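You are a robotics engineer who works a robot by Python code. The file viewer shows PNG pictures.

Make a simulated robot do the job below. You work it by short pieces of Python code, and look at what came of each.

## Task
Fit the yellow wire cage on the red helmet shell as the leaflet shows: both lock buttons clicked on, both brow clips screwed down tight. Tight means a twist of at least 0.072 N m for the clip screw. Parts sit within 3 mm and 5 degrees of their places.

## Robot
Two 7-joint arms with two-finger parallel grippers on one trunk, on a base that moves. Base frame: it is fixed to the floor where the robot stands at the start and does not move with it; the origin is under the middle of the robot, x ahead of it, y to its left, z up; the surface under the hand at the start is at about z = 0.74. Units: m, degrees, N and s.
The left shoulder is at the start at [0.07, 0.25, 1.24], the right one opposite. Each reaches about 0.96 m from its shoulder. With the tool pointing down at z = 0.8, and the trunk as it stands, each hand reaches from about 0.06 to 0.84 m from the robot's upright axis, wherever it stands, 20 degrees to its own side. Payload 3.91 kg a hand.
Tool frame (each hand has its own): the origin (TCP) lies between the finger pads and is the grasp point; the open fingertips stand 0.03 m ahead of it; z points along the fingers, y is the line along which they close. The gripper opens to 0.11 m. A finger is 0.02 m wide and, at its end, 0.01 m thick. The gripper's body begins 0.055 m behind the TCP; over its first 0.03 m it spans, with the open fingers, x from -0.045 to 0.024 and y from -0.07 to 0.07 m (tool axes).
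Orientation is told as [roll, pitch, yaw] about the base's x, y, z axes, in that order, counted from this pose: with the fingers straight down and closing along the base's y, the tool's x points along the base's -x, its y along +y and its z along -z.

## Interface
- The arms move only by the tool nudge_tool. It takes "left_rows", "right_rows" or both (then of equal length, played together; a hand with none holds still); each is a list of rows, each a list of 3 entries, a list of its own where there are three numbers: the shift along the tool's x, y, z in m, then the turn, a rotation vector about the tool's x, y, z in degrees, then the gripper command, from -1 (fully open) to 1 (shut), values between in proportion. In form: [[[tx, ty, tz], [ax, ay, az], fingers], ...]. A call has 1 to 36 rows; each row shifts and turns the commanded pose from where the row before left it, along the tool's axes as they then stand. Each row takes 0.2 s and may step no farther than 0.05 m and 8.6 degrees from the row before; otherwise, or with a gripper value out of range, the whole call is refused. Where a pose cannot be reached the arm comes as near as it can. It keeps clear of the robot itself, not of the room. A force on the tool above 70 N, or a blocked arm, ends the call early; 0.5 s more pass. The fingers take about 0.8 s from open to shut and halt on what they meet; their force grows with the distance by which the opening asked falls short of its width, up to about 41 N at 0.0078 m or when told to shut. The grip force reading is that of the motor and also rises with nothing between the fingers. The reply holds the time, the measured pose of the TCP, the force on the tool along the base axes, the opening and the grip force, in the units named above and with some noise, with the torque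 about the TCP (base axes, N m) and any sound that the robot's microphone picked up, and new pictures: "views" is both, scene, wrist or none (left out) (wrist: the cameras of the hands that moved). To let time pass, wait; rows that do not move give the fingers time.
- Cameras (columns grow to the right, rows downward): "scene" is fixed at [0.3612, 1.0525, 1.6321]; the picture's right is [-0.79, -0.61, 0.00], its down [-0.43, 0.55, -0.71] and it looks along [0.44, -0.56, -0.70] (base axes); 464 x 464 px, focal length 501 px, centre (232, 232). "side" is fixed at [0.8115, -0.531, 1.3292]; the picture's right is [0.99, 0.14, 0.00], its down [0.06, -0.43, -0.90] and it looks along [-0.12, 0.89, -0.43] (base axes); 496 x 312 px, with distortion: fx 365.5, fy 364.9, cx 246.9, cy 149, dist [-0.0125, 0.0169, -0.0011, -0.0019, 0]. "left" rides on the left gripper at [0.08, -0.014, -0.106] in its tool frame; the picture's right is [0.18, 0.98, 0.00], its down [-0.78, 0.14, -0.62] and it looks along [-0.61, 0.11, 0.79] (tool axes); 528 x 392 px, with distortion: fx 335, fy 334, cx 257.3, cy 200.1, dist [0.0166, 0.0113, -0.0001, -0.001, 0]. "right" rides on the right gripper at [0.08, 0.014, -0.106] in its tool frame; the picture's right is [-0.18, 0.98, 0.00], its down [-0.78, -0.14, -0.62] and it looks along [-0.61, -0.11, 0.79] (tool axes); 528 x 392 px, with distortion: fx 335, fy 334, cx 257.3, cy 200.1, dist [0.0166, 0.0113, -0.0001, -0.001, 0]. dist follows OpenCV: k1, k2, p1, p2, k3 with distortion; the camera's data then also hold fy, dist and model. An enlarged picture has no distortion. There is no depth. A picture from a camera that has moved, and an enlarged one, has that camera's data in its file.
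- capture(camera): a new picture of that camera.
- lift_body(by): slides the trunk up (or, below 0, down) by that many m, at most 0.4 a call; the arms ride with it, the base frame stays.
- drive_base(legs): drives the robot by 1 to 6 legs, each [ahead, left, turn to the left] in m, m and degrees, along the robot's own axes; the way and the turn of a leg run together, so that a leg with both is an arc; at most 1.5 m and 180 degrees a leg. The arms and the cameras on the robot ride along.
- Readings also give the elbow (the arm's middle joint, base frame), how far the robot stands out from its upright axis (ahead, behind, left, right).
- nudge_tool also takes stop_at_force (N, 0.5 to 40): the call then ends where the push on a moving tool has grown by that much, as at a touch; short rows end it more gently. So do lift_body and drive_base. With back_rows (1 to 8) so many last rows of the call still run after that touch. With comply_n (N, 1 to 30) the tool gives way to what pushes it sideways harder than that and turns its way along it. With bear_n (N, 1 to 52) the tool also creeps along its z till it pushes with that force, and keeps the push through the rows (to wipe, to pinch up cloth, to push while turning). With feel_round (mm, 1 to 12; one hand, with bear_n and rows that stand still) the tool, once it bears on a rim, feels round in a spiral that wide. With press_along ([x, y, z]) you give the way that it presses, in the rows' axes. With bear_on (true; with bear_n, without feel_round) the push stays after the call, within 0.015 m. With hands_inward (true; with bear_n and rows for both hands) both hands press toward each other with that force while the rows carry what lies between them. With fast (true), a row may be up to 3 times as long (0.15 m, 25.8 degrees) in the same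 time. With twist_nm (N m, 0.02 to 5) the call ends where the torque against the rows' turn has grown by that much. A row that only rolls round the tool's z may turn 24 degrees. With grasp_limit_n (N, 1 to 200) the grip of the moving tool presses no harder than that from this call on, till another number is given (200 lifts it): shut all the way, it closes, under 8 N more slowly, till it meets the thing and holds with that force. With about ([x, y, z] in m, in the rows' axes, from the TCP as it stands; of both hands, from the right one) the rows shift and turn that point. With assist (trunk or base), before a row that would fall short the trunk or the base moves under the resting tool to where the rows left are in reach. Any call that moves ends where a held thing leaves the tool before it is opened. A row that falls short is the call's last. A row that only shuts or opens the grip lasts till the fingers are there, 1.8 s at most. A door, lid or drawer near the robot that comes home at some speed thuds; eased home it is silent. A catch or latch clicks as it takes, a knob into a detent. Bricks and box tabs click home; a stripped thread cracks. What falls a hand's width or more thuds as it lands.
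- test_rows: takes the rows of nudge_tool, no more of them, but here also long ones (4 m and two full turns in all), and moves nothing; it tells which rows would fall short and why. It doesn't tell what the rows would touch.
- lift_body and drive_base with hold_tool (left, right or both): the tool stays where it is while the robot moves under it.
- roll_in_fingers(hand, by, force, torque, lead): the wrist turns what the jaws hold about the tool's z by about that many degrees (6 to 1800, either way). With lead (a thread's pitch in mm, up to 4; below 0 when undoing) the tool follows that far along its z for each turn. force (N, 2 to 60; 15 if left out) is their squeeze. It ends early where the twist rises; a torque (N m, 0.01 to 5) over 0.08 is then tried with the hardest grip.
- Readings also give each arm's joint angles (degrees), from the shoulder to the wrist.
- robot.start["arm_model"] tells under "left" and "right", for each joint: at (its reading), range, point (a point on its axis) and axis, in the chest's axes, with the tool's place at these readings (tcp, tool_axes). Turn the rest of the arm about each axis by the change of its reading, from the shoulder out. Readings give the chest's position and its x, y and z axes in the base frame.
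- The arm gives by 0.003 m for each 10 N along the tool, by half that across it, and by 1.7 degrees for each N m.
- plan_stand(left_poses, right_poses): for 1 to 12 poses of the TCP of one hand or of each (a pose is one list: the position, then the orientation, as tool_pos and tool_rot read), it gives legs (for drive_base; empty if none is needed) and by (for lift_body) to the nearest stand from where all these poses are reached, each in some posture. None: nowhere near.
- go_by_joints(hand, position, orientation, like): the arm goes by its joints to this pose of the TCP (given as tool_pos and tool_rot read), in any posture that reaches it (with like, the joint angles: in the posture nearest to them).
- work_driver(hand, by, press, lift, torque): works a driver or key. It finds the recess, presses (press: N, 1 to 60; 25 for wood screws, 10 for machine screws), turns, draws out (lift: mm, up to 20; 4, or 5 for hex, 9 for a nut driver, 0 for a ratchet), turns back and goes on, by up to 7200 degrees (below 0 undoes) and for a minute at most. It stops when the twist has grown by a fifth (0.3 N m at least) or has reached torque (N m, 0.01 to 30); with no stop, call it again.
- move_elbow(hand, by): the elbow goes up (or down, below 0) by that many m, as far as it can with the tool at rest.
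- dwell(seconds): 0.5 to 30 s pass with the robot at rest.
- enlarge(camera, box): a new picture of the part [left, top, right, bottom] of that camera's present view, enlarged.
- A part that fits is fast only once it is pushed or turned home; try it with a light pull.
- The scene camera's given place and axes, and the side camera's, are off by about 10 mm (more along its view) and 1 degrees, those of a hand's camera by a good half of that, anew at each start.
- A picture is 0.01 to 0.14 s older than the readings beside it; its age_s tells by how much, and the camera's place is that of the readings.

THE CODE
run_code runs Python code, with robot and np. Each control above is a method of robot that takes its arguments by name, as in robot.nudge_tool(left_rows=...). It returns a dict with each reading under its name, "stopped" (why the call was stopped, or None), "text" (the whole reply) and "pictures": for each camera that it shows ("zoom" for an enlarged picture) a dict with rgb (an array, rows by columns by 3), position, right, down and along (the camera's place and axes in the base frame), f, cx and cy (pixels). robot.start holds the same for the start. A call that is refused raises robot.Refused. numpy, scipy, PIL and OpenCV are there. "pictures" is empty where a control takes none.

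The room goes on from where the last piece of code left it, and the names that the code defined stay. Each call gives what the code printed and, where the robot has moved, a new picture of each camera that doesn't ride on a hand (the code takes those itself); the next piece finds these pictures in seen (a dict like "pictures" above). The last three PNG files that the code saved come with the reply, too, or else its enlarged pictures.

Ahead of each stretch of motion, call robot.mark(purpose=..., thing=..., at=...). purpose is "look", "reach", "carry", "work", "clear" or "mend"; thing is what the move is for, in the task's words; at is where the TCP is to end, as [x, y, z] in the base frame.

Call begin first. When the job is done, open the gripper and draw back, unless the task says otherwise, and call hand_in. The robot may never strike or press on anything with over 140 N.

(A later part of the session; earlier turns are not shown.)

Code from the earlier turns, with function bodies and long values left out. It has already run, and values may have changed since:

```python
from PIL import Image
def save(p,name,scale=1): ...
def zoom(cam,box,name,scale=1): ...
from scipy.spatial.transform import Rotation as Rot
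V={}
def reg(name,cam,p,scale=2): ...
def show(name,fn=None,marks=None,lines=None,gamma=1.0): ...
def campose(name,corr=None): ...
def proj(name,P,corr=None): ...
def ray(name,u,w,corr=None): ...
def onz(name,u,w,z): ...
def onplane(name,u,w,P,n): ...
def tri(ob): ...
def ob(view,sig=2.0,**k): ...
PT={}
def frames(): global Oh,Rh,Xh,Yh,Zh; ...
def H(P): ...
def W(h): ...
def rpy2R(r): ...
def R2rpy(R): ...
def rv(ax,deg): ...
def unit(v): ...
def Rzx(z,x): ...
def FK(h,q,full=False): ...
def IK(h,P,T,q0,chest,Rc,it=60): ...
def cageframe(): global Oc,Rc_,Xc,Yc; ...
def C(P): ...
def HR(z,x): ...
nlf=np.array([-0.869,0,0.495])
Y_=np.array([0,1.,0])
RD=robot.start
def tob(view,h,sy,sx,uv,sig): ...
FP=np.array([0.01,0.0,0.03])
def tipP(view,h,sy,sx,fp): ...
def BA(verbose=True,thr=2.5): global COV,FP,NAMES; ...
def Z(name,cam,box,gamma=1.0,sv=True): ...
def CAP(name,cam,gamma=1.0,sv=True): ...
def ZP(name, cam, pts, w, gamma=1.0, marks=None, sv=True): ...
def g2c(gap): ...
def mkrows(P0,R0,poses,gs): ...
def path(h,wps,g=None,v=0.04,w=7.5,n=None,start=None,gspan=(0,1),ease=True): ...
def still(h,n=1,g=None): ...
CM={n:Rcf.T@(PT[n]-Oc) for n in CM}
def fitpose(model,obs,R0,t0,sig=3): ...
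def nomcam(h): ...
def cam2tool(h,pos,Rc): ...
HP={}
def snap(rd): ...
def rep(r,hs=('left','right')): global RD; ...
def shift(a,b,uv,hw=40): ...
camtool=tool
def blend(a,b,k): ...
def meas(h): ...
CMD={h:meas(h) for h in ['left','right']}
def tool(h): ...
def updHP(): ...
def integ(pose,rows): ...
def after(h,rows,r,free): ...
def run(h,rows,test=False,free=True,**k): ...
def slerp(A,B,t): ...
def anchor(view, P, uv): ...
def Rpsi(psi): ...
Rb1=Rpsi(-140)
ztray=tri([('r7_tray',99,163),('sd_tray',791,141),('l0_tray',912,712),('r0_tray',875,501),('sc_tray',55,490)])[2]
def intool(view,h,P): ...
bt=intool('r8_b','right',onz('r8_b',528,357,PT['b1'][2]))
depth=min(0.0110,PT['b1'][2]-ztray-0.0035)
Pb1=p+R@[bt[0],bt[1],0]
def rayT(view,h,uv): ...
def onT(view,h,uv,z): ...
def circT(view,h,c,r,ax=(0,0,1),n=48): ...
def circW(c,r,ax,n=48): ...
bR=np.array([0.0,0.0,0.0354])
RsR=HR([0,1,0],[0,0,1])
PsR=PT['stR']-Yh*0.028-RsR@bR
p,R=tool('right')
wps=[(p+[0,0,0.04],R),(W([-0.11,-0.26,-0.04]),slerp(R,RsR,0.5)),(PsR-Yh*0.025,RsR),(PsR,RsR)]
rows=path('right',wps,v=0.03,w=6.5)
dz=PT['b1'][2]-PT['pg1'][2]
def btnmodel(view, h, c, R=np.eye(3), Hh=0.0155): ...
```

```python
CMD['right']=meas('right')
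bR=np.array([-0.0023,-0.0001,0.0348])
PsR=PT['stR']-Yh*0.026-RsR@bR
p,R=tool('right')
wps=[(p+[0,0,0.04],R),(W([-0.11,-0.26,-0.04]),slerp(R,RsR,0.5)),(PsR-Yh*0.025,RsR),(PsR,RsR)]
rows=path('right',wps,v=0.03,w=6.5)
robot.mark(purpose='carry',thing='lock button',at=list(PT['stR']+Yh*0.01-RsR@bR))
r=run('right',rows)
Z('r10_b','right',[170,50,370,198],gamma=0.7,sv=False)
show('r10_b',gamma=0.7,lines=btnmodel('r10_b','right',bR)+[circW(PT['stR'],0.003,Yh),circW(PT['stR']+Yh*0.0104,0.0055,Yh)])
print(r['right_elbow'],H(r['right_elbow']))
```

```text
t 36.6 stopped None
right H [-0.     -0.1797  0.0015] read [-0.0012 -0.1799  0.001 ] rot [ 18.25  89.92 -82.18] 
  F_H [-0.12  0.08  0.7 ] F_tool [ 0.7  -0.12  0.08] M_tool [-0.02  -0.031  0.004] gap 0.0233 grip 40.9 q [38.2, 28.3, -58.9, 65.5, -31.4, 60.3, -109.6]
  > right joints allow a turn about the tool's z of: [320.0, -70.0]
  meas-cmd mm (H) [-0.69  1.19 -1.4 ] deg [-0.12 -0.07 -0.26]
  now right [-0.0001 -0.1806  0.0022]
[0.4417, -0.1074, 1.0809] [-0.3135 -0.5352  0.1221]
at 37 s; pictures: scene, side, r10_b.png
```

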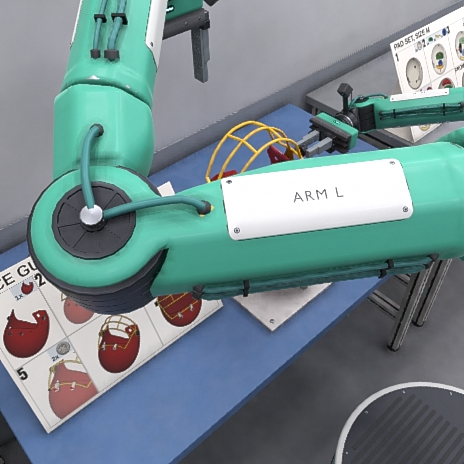

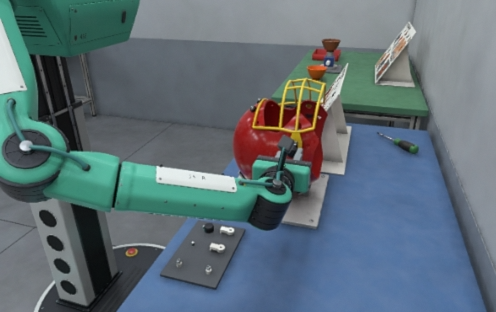

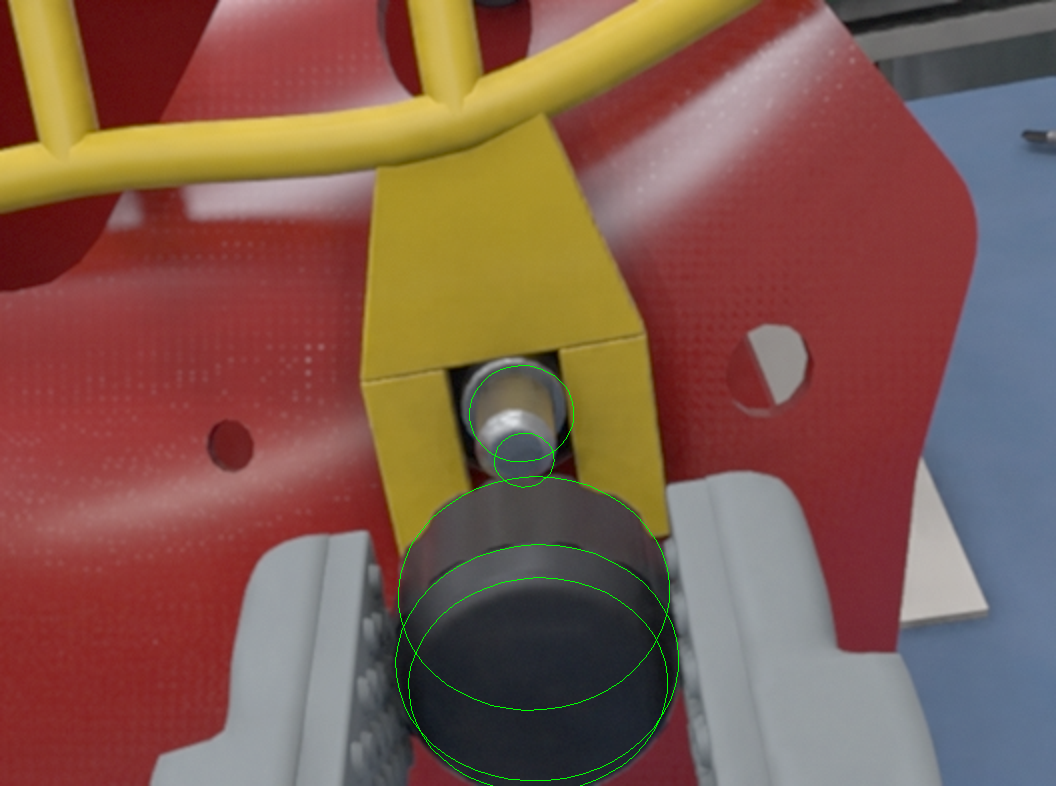

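```python
print('stud in right tool',onT('r10_b','right',(517,458),0.0348+0.0255),onT('r10_b','right',(513,407),0.0348+0.0255+0.0104))
al=np.radians(18);Rb2=HR([np.sin(al),0,-np.cos(al)],[-1,0,0])
hb=0.0155;bbot=PT['b2']-[0,0,hb]
# the button's axis crosses the fingertips' end line at tool x=+0.002, 5.2 mm over its socket face
Pb2=bbot+[0,0,0.0052]-Rb2@[0.002,0,0.03]
p,R=tool('left')
wps=[(W([-0.21,0.03,0.23]),slerp(R,Rb2,0.5)),(Pb2-Rb2[:,2]*0.17,Rb2),(Pb2-Rb2[:,2]*0.022,Rb2)]
rows=path('left',wps,g=g2c(0.037),v=0.035,gspan=(0.1,0.7))
t=run('left',rows,test=True)
if 'every row' in t['text']:
    robot.mark(purpose='reach',thing='lock button',at=list(Pb2))
    r=run('left',rows);print('elbow',H(r['left_elbow']))
    ZP('l11_b','left',[PT['b2'],Pb2-Rb2[:,2]*(-0.006)],230,gamma=0.7,sv=False)
    Z_=np.array([0,0,1.])
    show('l11_b',gamma=0.7,marks={n:PT[n] for n in ['pg1','pg2','clip1','clip2']},lines=[circW(bbot,0.0122,Z_),circW(bbot+[0,0,0.0113],0.012,Z_),circW(bbot+[0,0,0.0145],0.0108,Z_)])
    ZP('sd11_b','side',[PT['b2']+[0,0,0.01]],90,gamma=0.7)
```

```text
stud in right tool [-0.0011 -0.001   0.0603] [-0.0004 -0.0011  0.0707]
25 rows; test: every row is in reach
t 42.6 stopped None
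left H [-0.1995 -0.225  -0.1562] read [-0.2002 -0.2232 -0.1545] rot [  0.11 -18.06 -10.24] 
  F_H [ 0.09 -0.49  0.2 ] F_tool [-0.15 -0.49 -0.16] M_tool [-0.009  0.002  0.003] gap 0.0371 grip 0.2 q [57.5, -1.1, -114.7, 86.1, 37.4, -72.4, 107.5]
  > left joints allow a turn about the tool's z of: [300.0, -120.0]
  meas-cmd mm (H) [ 0.65 -0.6   2.47] deg [ 0.15 -0.08 -0.17]
  now left [-0.2003 -0.2237 -0.157 ]
elbow [-0.2137  0.1103  0.1796]
at 43 s; pictures: scene, side, l11_b.png, sd11_b.png
```

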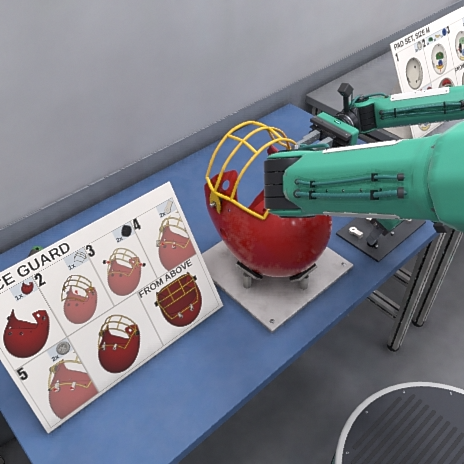

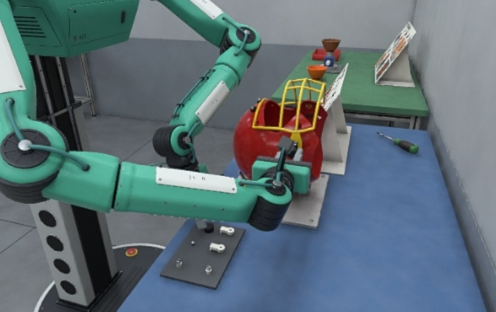

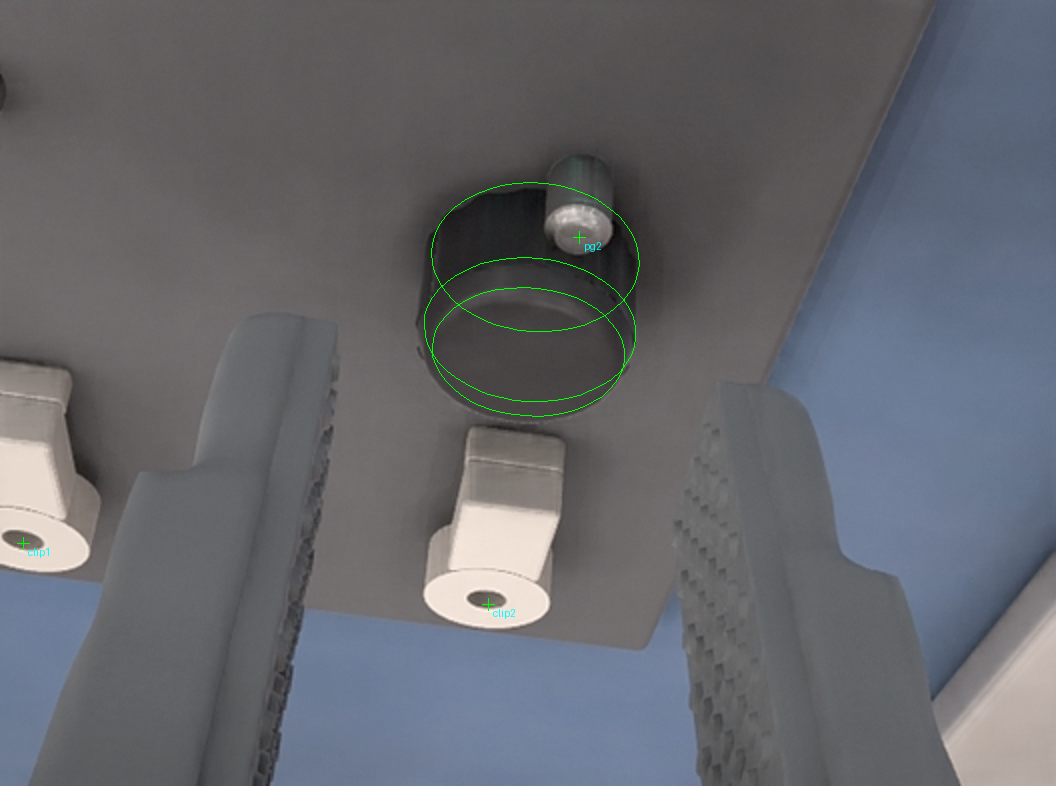

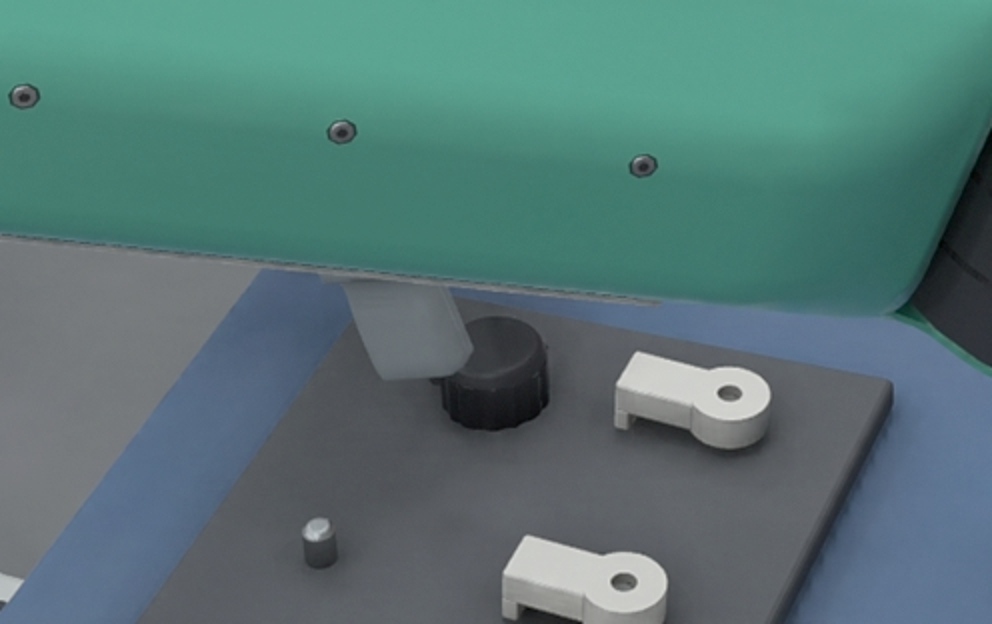

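```python
CMD['left']=blend(camtool('left'),CMD['left'],0.25)
bbot=bbot+Rh@[0.0006,-0.0004,0]
Pb2=bbot+[0,0,0.0054]-Rb2@[0.002,0,0.03]
rows=path('left',[(Pb2,Rb2)],v=0.007)+still('left',1)+still('left',1,1.0)
r=run('left',rows)
Z('l12_b','left',[180,110,340,229],gamma=0.7,sv=False)
p,R,_=HP['left'];bL=R.T@(bbot-p);aL_=R.T@np.array([0,0,-1.]);print(bL,aL_)
RbL=Rzx(aL_,[1,0,0])
show('l12_b',gamma=0.7,lines=btnmodel('l12_b','left',bL,RbL),marks={n:PT[n] for n in ['pg2','clip2']})
ZP('sd12_b','side',[PT['b2']+[0,0,0.0]],70,gamma=0.7)
```

```text
t 44.6 stopped None
left H [-0.1946 -0.2238 -0.1773] read [-0.1949 -0.2232 -0.1779] rot [  0.2  -18.06 -10.36] 
  F_H [ 0.62  0.52 -0.9 ] F_tool [-0.31  0.52  1.05] M_tool [0.036 0.004 0.009] gap 0.0232 grip 41.0 q [55.6, -1.6, -115.1, 82.1, 36.5, -69.9, 106.1]
  > left_mean force: [0.14, 0.14, 0.33]
  > right_mean force: [0.0, -0.12, -0.5]
  > left joints allow a turn about the tool's z of: [300.0, -120.0]
  meas-cmd mm (H) [-1.58  0.43  0.95] deg [ 0.24 -0.08 -0.2 ]
  now left [-0.1937 -0.2238 -0.1782]
[ 0.0027 -0.0002  0.0368] [ 0.31   -0.0033  0.9507]
at 45 s; pictures: scene, side, l12_b.png, sd12_b.png
```

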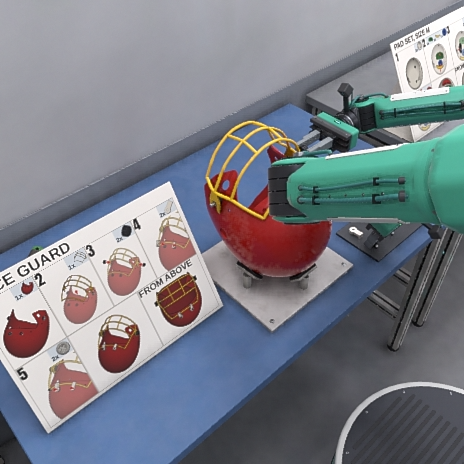

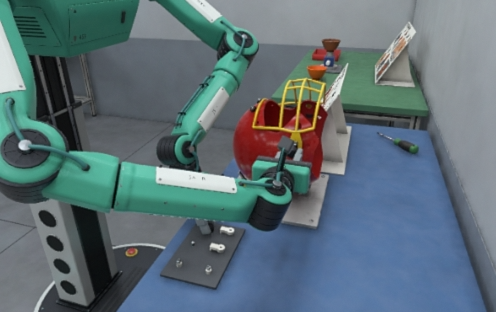

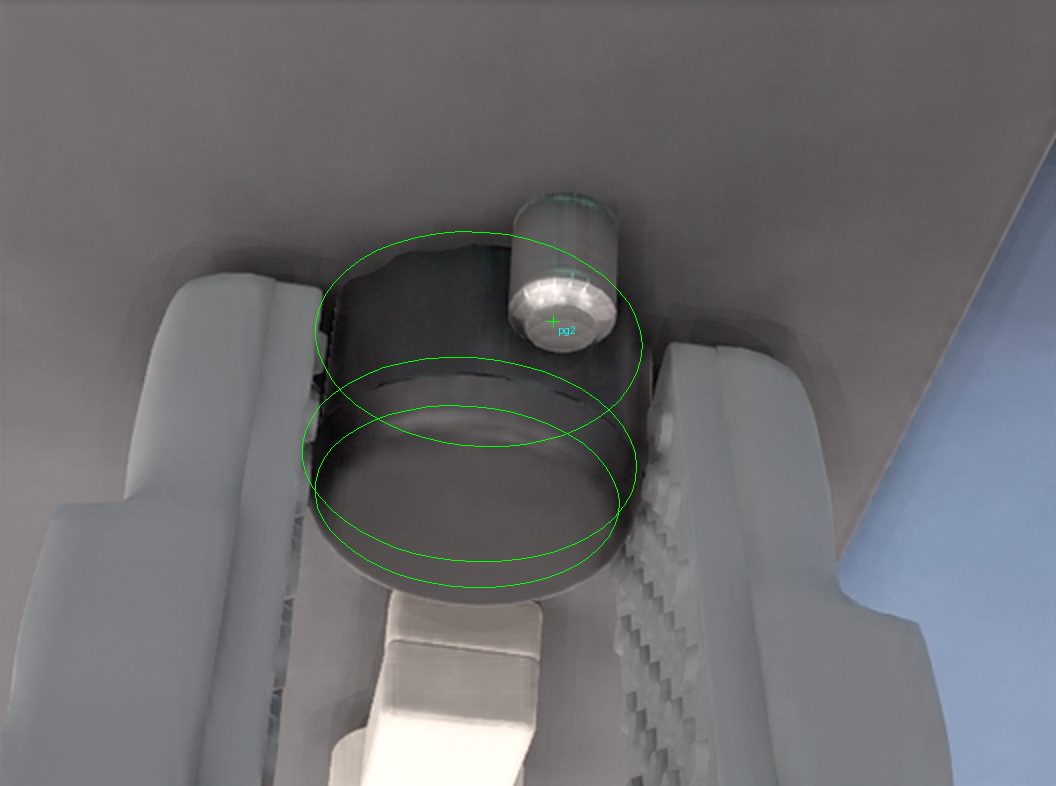

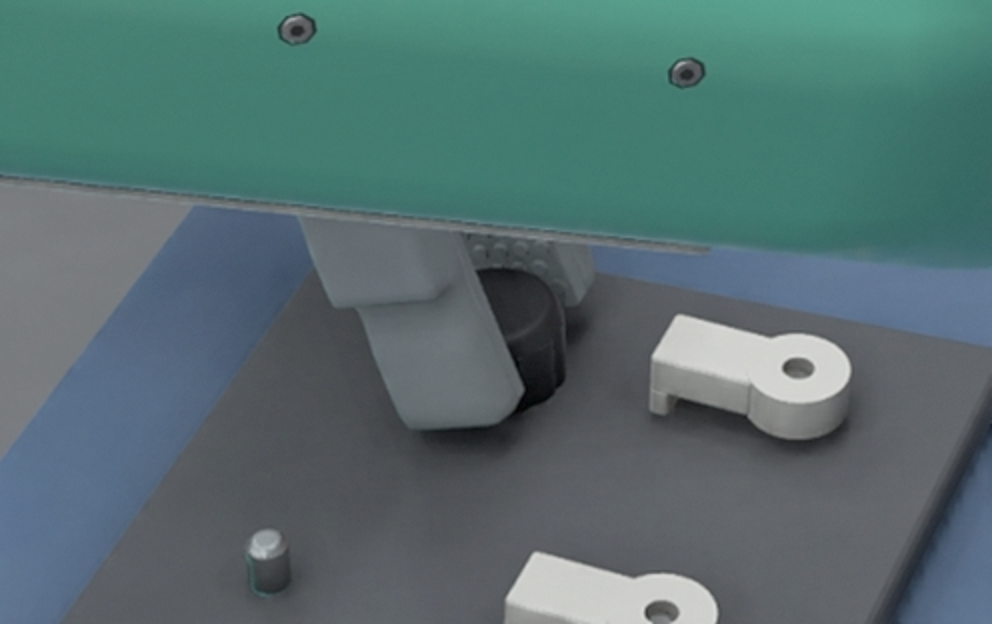

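```python
bL=np.array([0.002,0.0003,0.0361])
import itertools
def gpts(h,gap):
    s=-1 if h=='left' else 1;P=[]
    for sy in(-1,1):
        for x in(-.01,.01):
            P+=[[x,sy*gap/2,.03],[x,sy*(gap/2+.01),.03],[x,sy*(gap/2+.015),0.0],[x,sy*(gap/2+.015),-0.05]]
    P+=[list(c) for c in itertools.product((-.026,.026),(-.07,0,.07),(-.055,-.09,-.125))]
    P+=[list(c) for c in itertools.product((-.047,),(-.025,.025),(-.055,-.12))]
    P+=[[0.085+a,0.014*s+b,-0.12+c] for a,b,c in itertools.product((-.03,.03),(-.025,.025),(-.03,.03))]
    P+=[[.055*np.cos(a),.055*np.sin(a),z] for a in np.arange(8)*np.pi/4 for z in(-.15,-.19,-.23)]
    return np.array(P)
cageP=[]
for a,b in [('c%s0','c%s1'),('c%s1','c%s2'),('c%s2','c%s3'),('c%s1','v%s1'),('c%s2','v%s2'),('c%s3','v%s3'),('v%s1','v%s2'),('v%s2','v%s3')]:
    for s in 'LR':
        for t in np.linspace(0,1,10):
            q=CM[a%s]*(1-t)+CM[b%s]*t+[0,0,0.0316]
            if a[0]!=b[0]: q=q+0.012*np.sin(np.pi*t)*np.array([0,0.7 if s=='L' else -0.7,0.7])
            cageP.append(q)
for i in '123':
    for t in np.linspace(0,1,6): cageP.append(CM['vL'+i]*t+CM['vR'+i]*(1-t)+[0,0,0.036])
cageP=np.array(cageP);lf0=H(PT['lfBR']);lfu=H(PT['lfTR'])-lf0;lfL=np.linalg.norm(lfu);lfu/=lfL
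def clear(Q):
    shell=(np.linalg.norm((Q-[-0.062,0,-0.05])/[1,0.88,1],axis=1)-0.122).min()
    cage=np.linalg.norm(Q[:,None]-cageP[None],axis=2).min()-0.003
    d=Q-lf0;u=np.clip(d@lfu,0,lfL);y=np.clip(d[:,1],0,0.42);leaf=np.linalg.norm(d-u[:,None]*lfu-y[:,None]*Y_,axis=1).min()
    return np.array([shell,cage,leaf,Q[:,2].min()+0.214])
def chk(h,rows,gap=0.025,every=2):
    P,R=tool(h);G=gpts(h,gap);q=np.array(RD[h+'_joint angles']);ch=np.array(RD['chest position'])
    for i,rw in enumerate(rows):
        P,R=integ((P,R),[rw]);q,e,ea,el=IK(h,P,R,q,ch,Rh,it=6)
        if i%every==0 or i==len(rows)-1:
            Q=(P+G@R.T-Oh)@Rh;wr=H(P-R[:,2]*0.19);fa=np.array([wr+(H(el)-wr)*t for t in np.linspace(0,1,10)])
            print(i,H(P).round(3),'hand: shell,cage,leaf,table',clear(Q).round(3),'forearm',(clear(fa)-0.05).round(3),'q',q.round(0))
RsL=HR(-np.cos(al)*Y_-np.sin(al)*nlf,nlf);print('axis in H',Rh.T@RsL@aL_)
dq=Rot.align_vectors([-Yh],[RsL@aL_])[0].as_matrix();RsL=dq@RsL
PsL=PT['stL']+Yh*0.016-RsL@bL
p,R=tool('left')
wps=[(p+[0,0,0.04],R),(W([-0.235,-0.16,0.0]),R),(W([-0.24,0.02,0.085]),slerp(R,RsL,0.2)),(W([-0.15,0.185,0.06]),slerp(R,RsL,0.7)),(PsL+Rh@[-0.03,0.014,0.012],RsL),(PsL,RsL)]
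rows=path('left',wps,v=0.032,w=6.5)
chk('left',rows);t=run('left',rows,test=True)
```

```text
axis in H [ 0.0008 -1.      0.0033]
0 [-0.194 -0.224 -0.167] hand: shell,cage,leaf,table [0.1   0.133 0.351 0.015] forearm [0.059 0.089 0.27  0.177] q [  52.    0. -110.   83.   34.  -73.  102.]
2 [-0.196 -0.222 -0.116] hand: shell,cage,leaf,table [0.092 0.118 0.361 0.066] forearm [0.072 0.101 0.268 0.229] q [  52.    3. -102.   91.   33.  -81.   99.]
4 [-0.214 -0.201 -0.057] hand: shell,cage,leaf,table [0.092 0.106 0.368 0.125] forearm [0.096 0.127 0.266 0.288] q [  54.    7. -100.  103.   34.  -89.  101.]
6 [-0.233 -0.167 -0.007] hand: shell,cage,leaf,table [0.1   0.115 0.37  0.175] forearm [0.127 0.151 0.267 0.337] q [  58.   11. -100.  114.   38.  -94.  105.]
8 [-0.239 -0.123  0.029] hand: shell,cage,leaf,table [0.082 0.111 0.354 0.21 ] forearm [0.161 0.182 0.279 0.375] q [ 63.  19. -99. 124.  41. -91. 108.]
10 [-0.242 -0.063  0.062] hand: shell,cage,leaf,table [0.068 0.11  0.327 0.241] forearm [0.198 0.218 0.316 0.407] q [ 65.  32. -98. 134.  44. -85. 108.]
12 [-0.242 -0.003  0.083] hand: shell,cage,leaf,table [0.071 0.125 0.302 0.26 ] forearm [0.216 0.236 0.372 0.425] q [ 65.  47. -94. 139.  46. -76. 102.]
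14 [-0.235  0.049  0.084] hand: shell,cage,leaf,table [0.073 0.112 0.278 0.261] forearm [0.226 0.236 0.362 0.42 ] q [ 61.  61. -89. 140.  52. -61.  93.]
16 [-0.218  0.104  0.08 ] hand: shell,cage,leaf,table [0.077 0.094 0.247 0.256] forearm [0.245 0.233 0.331 0.4  ] q [ 56.  74. -85. 134.  69. -42.  75.]
18 [-0.192  0.154  0.072] hand: shell,cage,leaf,table [0.089 0.081 0.216 0.248] forearm [0.271 0.244 0.291 0.371] q [ 51.  80. -82. 124. 102. -33.  45.]
20 [-0.157  0.183  0.062] hand: shell,cage,leaf,table [0.095 0.081 0.183 0.239] forearm [0.287 0.252 0.244 0.335] q [ 41.  78. -72. 112. 132. -35.  20.]
22 [-0.114  0.189  0.048] hand: shell,cage,leaf,table [0.086 0.071 0.14  0.216] forearm [0.28  0.242 0.187 0.29 ] q [ 27.  70. -56. 100. 143. -44.  13.]
24 [-0.061  0.188  0.026] hand: shell,cage,leaf,table [0.066 0.054 0.08  0.181] forearm [0.264 0.225 0.12  0.235] q [ 18.  54. -37.  85. 140. -56.  17.]
26 [-0.017  0.176  0.008] hand: shell,cage,leaf,table [0.05  0.034 0.031 0.158] forearm [0.243 0.205 0.068 0.202] q [ 18.  41. -24.  74. 129. -66.  22.]
27 [-0.008  0.171  0.005] hand: shell,cage,leaf,table [0.046 0.029 0.022 0.154] forearm [0.237 0.197 0.058 0.198] q [ 19.  37. -21.  72. 124. -69.  23.]
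28 rows; test: every row is in reach
at 45 s; pictures: scene, side
```

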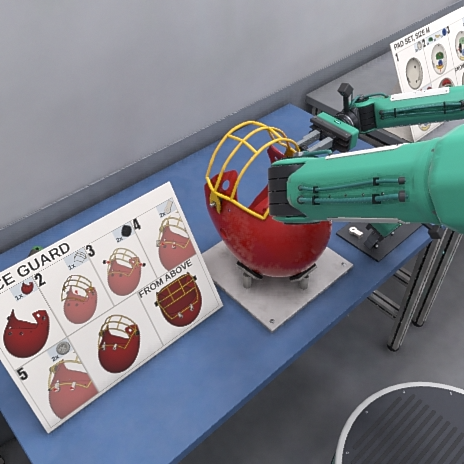

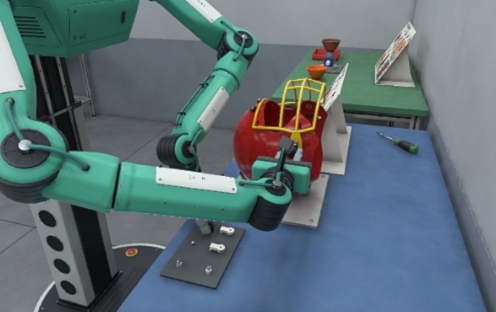

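```python
wps=[(p+[0,0,0.04],R),(W([-0.225,-0.165,0.0]),R),(W([-0.218,0.02,0.09]),slerp(R,RsL,0.2)),(W([-0.14,0.18,0.06]),slerp(R,RsL,0.7)),(PsL+Rh@[-0.03,0.014,0.012],RsL),(PsL,RsL)]
rows=path('left',wps,v=0.03,w=6.5)
t=run('left',rows,test=True)
if 'every row' in t['text']:
    robot.mark(purpose='carry',thing='lock button',at=list(PT['stL']-Yh*0.01-RsL@bL))
    r=run('left',rows);print('elbow',H(r['left_elbow']))
    Z('l13_b','left',[160,60,360,208],gamma=0.7,sv=False)
    show('l13_b',gamma=0.7,lines=btnmodel('l13_b','left',bL,RbL)+[circW(PT['stL'],0.003,Yh),circW(PT['stL']-Yh*0.0104,0.0055,Yh)])
    Z('r13_b','right',[170,50,370,198],gamma=0.7,sv=False)
    show('r13_b',gamma=0.7,lines=btnmodel('r13_b','right',bR)+[circW(PT['stR'],0.003,Yh),circW(PT['stR']+Yh*0.0104,0.0055,Yh)])
    ZP('sc13','scene',[PT['stL']+Yh*0.015],70,gamma=0.7)
```

```text
29 rows; test: every row is in reach
t 50.9 stopped None
left H [-0.0099  0.1729  0.0037] read [-0.0103  0.1733  0.0044] rot [-79.85  27.98  10.48] 
  F_H [-0.01  1.22 -0.3 ] F_tool [-0.51  0.27 -1.11] M_tool [-0.035 -0.019  0.004] gap 0.0232 grip 40.7 q [34.4, 51.6, -58.4, 73.5, 157.8, -55.5, 6.3]
  > left joints allow a turn about the tool's z of: [200.0, -170.0]
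  meas-cmd mm (H) [-2.21  1.98 -0.54] deg [-0.02 -0.09  0.07]
  now left [-0.0086  0.1718  0.0044]
elbow [-0.3914  0.4386  0.1882]
at 51 s; pictures: scene, side, l13_b.png, r13_b.png, sc13.png
```

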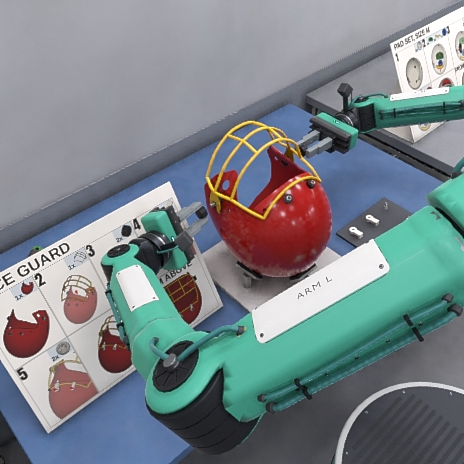

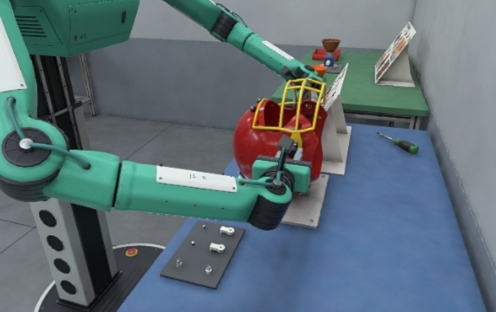

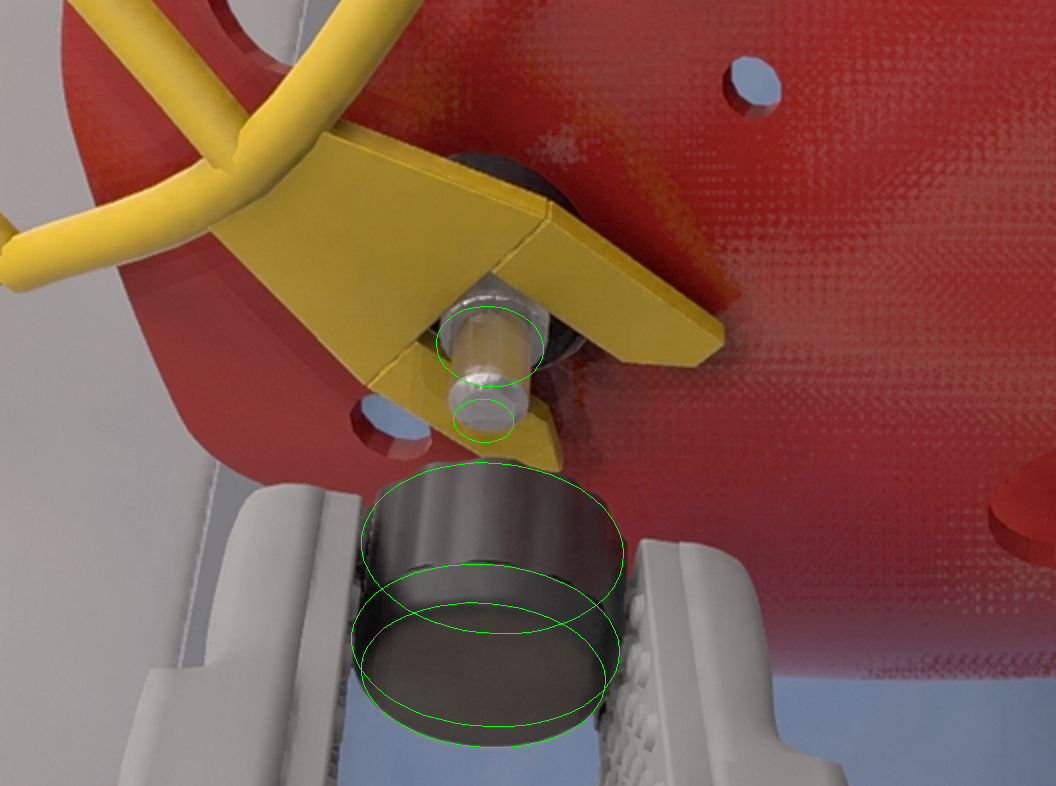

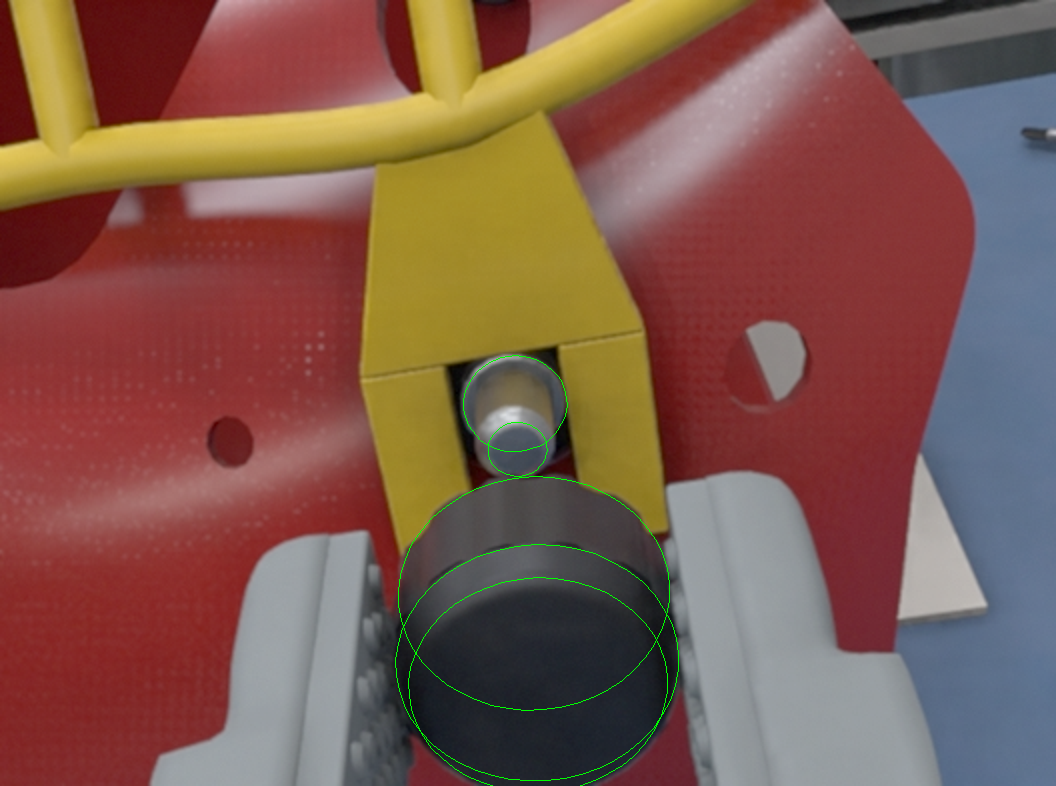

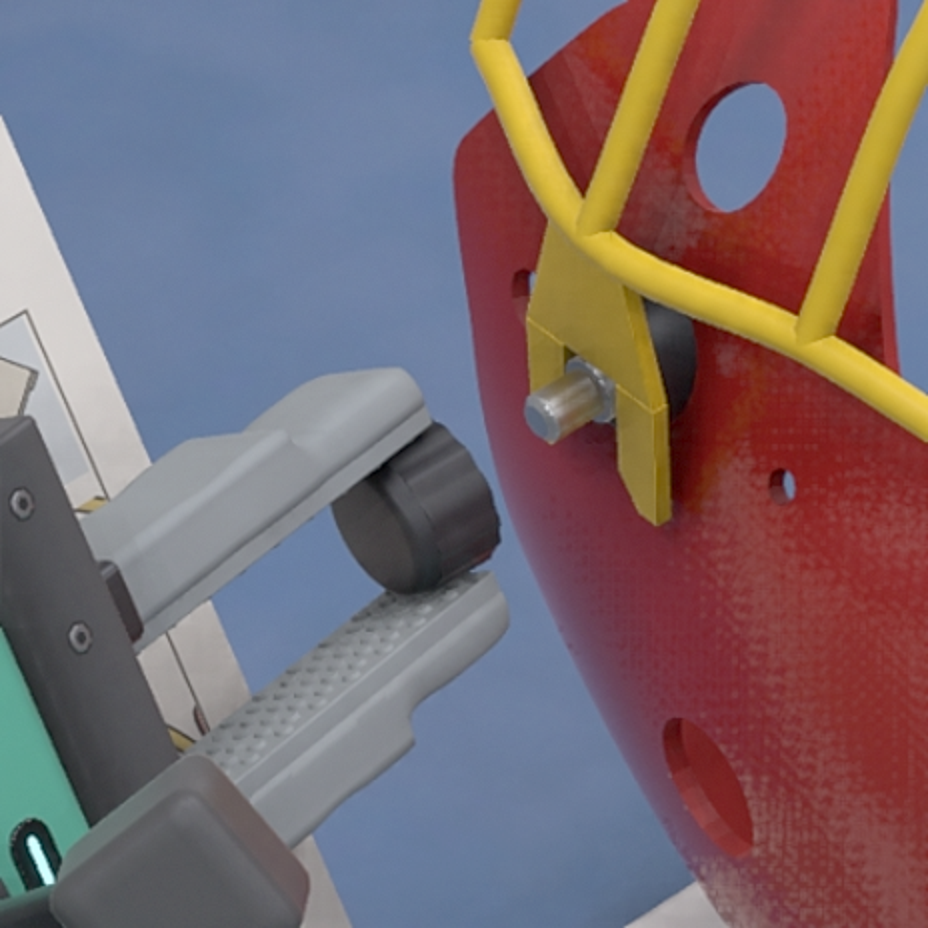

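```python
anchor('sc13',PT['stL'],(541,420))
p,R,g=HP['left']
for sy in(-1,1):
    for sx in(-1,1): print(sy,sx,proj('sc13',tipP('sc13','left',sy,sx,FP)))
show('sc13','a.png',gamma=0.7,lines=btnmodel('sc13','left',bL,RbL),marks={'%d%d'%(sy,sx):tipP('sc13','left',sy,sx,FP) for sy in(-1,1) for sx in(-1,1)})
im=Image.open('a.png').crop((280,330,620,670)).resize((1020,1020),Image.BICUBIC);im.save('a.png')
print('left btn by cam pose',H(p+R@bL)-H(PT['stL']))
p,R,g=HP['right'];print('right btn by cam pose',H(p+R@bR)-H(PT['stR']),'read',H(np.array(RD['right_tool_pos'])+R@bR)-H(PT['stR']))
```

```text
sc13 anchored by mm [ 0.07  0.88 -0.55]
-1 -1 [348.9511 435.4751]
-1 1 [443.4903 424.1735]
1 -1 [408.0256 578.5111]
1 1 [502.4849 569.047 ]
left btn by cam pose [-0.002   0.0178 -0.0009]
right btn by cam pose [ 0.0006 -0.0269 -0.0013] read [-0.0015 -0.0252 -0.0008]
at 51 s; pictures: a.png
```

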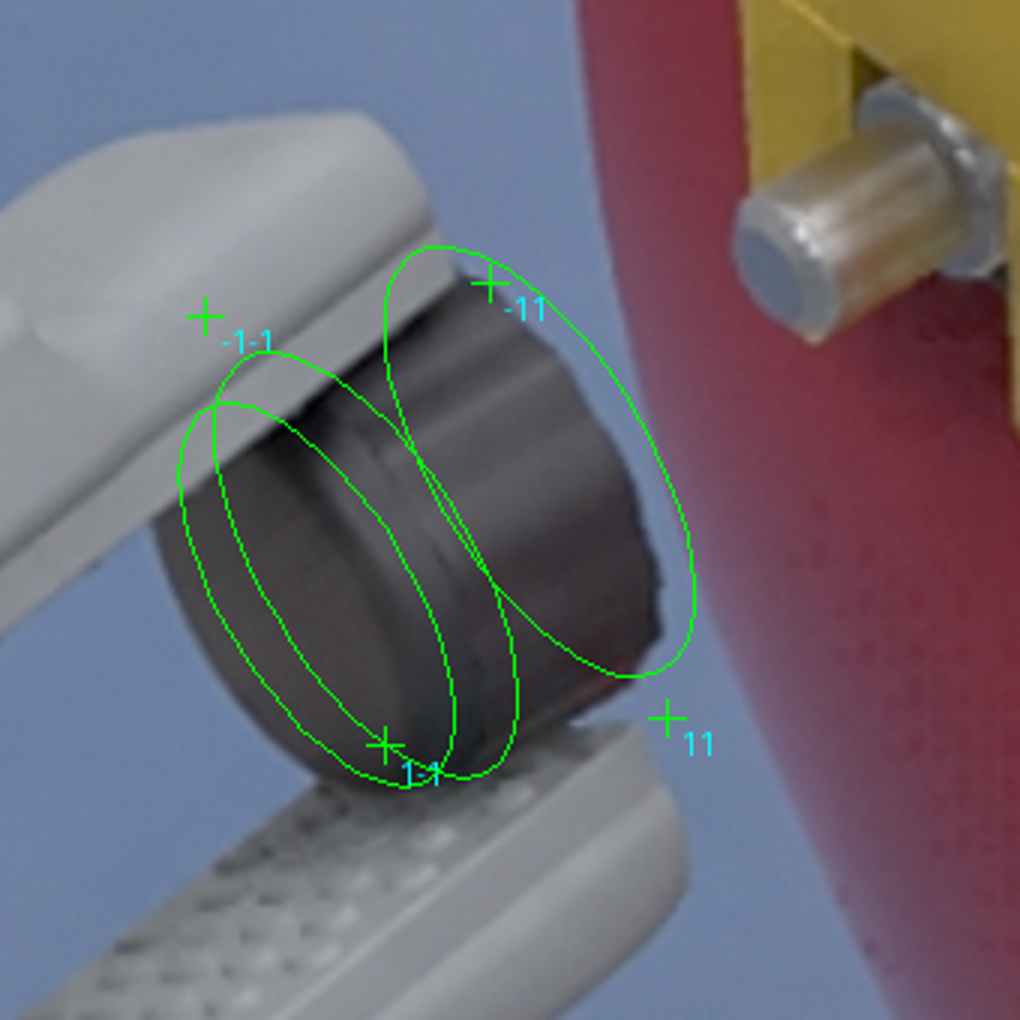

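```python
Z('t1','scene',[196,180,240,224],sv=False);Z('t2','scene',[262,145,339,222],sv=False);Z('t3','scene',[330,180,430,280],sv=False);Z('t4','side',[240,92,335,152],sv=False)
print('stud L',shift('sc_stL','t1',(320,540),25),'hole',shift('sc_stL','t1',(693,650),25),'px/mm 11.4')
print('post L',shift('sc_posts','t2',(322,645),30),'post R',shift('sc_posts','t2',(600,460),25),'flap',shift('sc_posts','t2',(160,165),25),'px/mm 6.6')
print('clip',shift('sc_tray','t3',(366,345),25),shift('sc_tray','t3',(216,459),25))
print('side post',shift('sd_posts','t4',(135,165),20),'hole',shift('sd_posts','t4',(822,263),15),'px/mm 4')
```

```text
stud L [-0.5798 -1.8033] hole [ 0.1228 -2.734 ] px/mm 11.4
post L [0.8361 0.4606] post R [1.6343 2.0308] flap [ 2.4494 -0.3869] px/mm 6.6
clip [-0.0522  0.0639] [-0.0127  0.0191]
side post [-1.1725  0.9337] hole [-734.7719   19.0318] px/mm 4
at 51 s; pictures: 196_zoom.png, 197_zoom.png, 198_zoom.png
```

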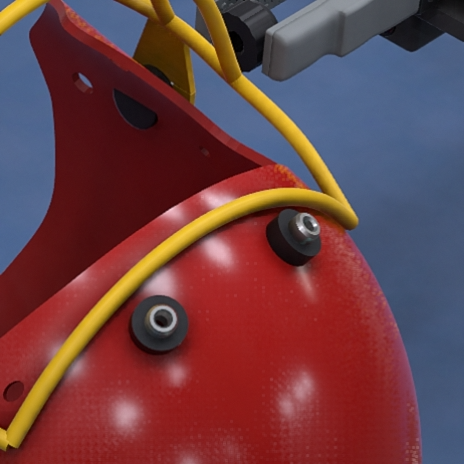

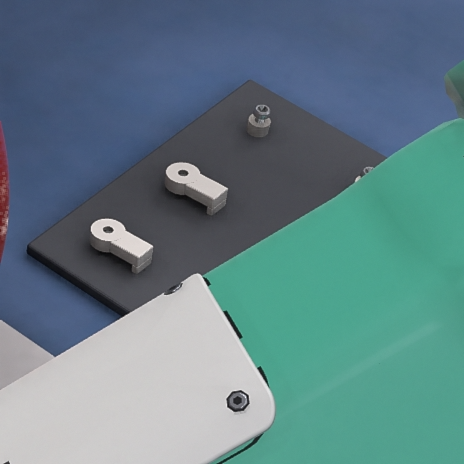

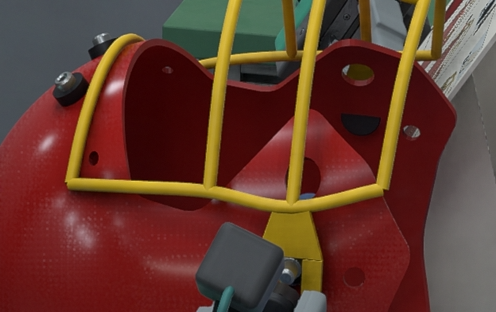

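```python
def J(view,P): return np.array([(proj(view,P+1e-4*e)-proj(view,P))/1e-4 for e in np.eye(3)]).T
def solve_delta(terms,prior_mean,prior_sig):
    A=[np.eye(3)/prior_sig];b=[prior_mean/prior_sig]
    for Jm,off,sig in terms: A.append(Jm/sig);b.append(np.array(off)/sig)
    A=np.vstack(A);b=np.concatenate(b);x=np.linalg.lstsq(A,b,rcond=None)[0];print('  sd',(np.sqrt(np.diag(Rh.T@np.linalg.inv(A.T@A)@Rh))*1000).round(2));return x
pL,RL,_=HP['left'];pR,RR,_=HP['right']
offL=np.array([488,411])-proj('l13_b',PT['stL']);print(offL)
dL=solve_delta([(-J('l13_b',PT['stL']),offL,1.5),(J('sc13',pL+RL@bL),(-8.3,2.7),2)],(np.array(RD['left_tool_pos'])-pL)/2,0.001)
relL=H(pL+dL+RL@bL)-H(PT['stL']);print('left button rel',relL*1000)
offR=np.array([516.5,454])-proj('r13_b',PT['stR']);print(offR)
dR_=solve_delta([(-J('r13_b',PT['stR']),offR,1.5)],(np.array(RD['right_tool_pos'])-pR)/2,0.0008)
relR=H(pR+dR_+RR@bR)-H(PT['stR']);print('right button rel',relR*1000)
ZP('sc13_R','scene',[PT['stR']-Yh*0.03],60,gamma=0.7,sv=False)
show('sc13_R',gamma=0.7,lines=[[q+dR_ for q in L] for L in btnmodel('sc13_R','right',bR)])
ZP('sd13_R','side',[PT['stR']-Yh*0.01],50,gamma=0.7,sv=False)
show('sd13_R',gamma=0.7,lines=[[q+dR_ for q in L] for L in btnmodel('sd13_R','right',bR)]+[circW(PT['stR'],0.003,Yh)])
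```

```text
[  4.1738 -10.3274]
  sd [0.42 0.46 0.34]
left button rel [-1.6559 19.101  -0.6876]
[-1.0577  4.3262]
  sd [0.15 0.72 0.38]
right button rel [  0.7241 -26.0708  -1.27  ]
at 51 s; pictures: sc13_R.png, sd13_R.png
```

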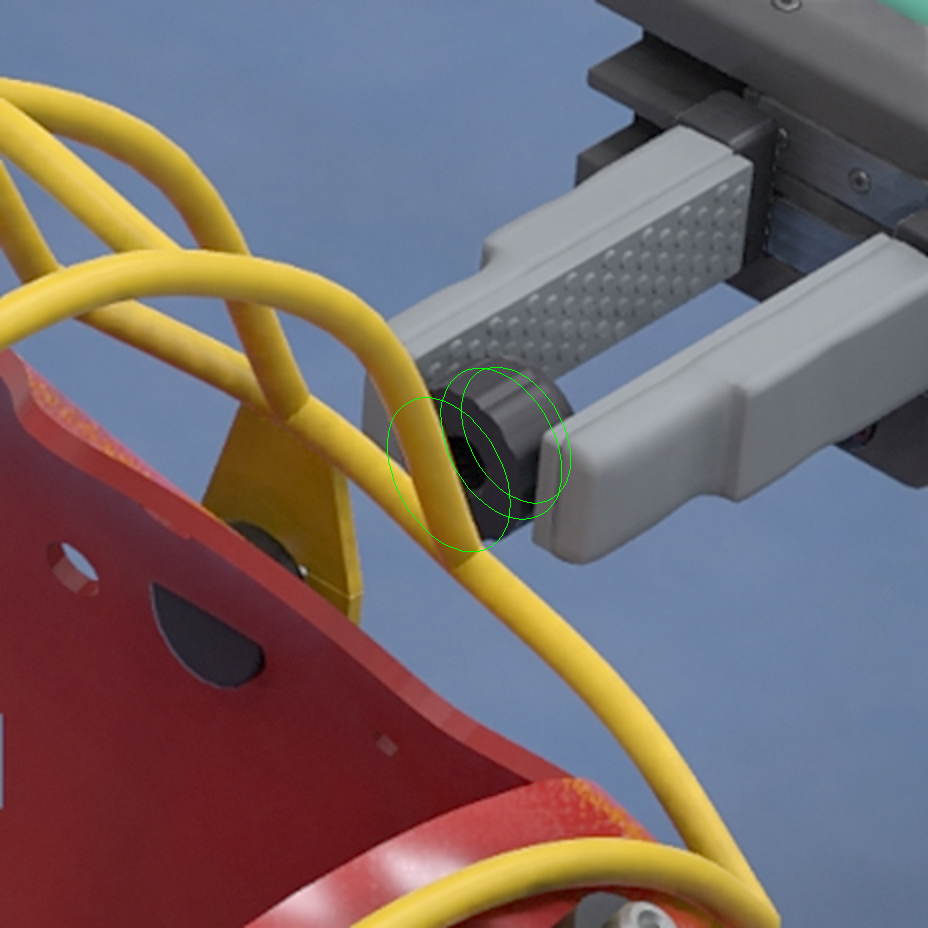

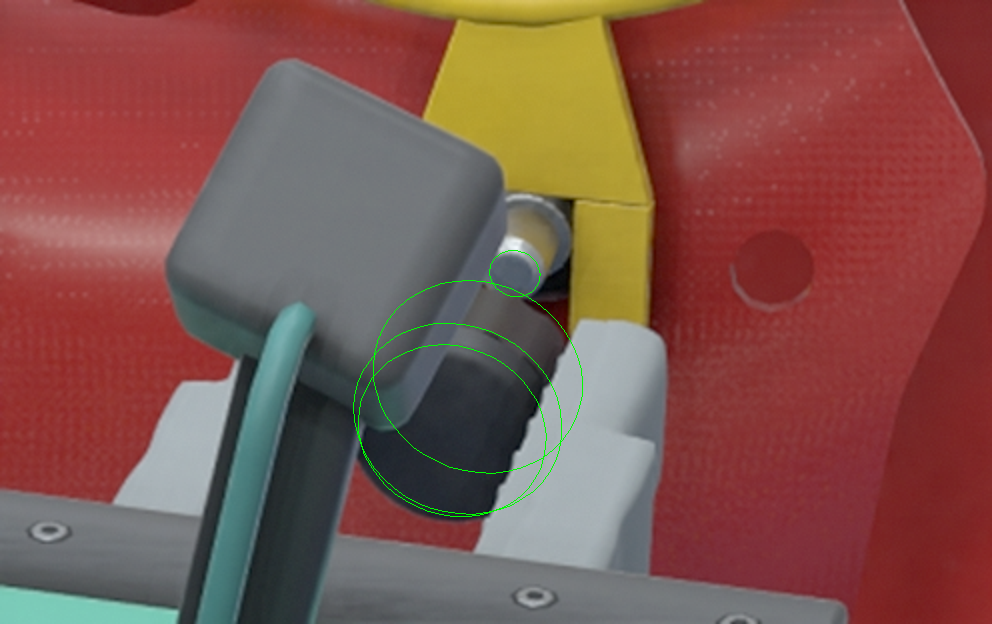

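```python
V['sc13_R']['pos']=V['sc13_R']['pos']+Rh@np.array([0.00034,0.00008,0.00021])
def crop(fn,box,k=3,out=None):
    im=Image.open(fn).crop(box);im.resize((im.width*k,im.height*k),Image.BICUBIC).save(out or fn)
show('sc13_R','a.png',gamma=0.45,lines=[[q+dR_ for q in L] for L in btnmodel('sc13_R','right',bR)[:2]+[circT('sc13_R','right',bR,0.0042)]],marks={'':tipP('sc13_R','right',-1,1,FP)+dR_,' ':tipP('sc13_R','right',-1,-1,FP)+dR_})
crop('a.png',(340,300,660,620))
show('sc13_R','b.png',gamma=0.45);crop('b.png',(340,300,660,620))
print(J('sc13_R',pR+RR@bR)@Rh/1000)
```

```text
[[-5.0414 -4.6394  0.5352]
 [-2.935   2.7606 -5.5941]]
at 51 s; pictures: a.png, b.png
```

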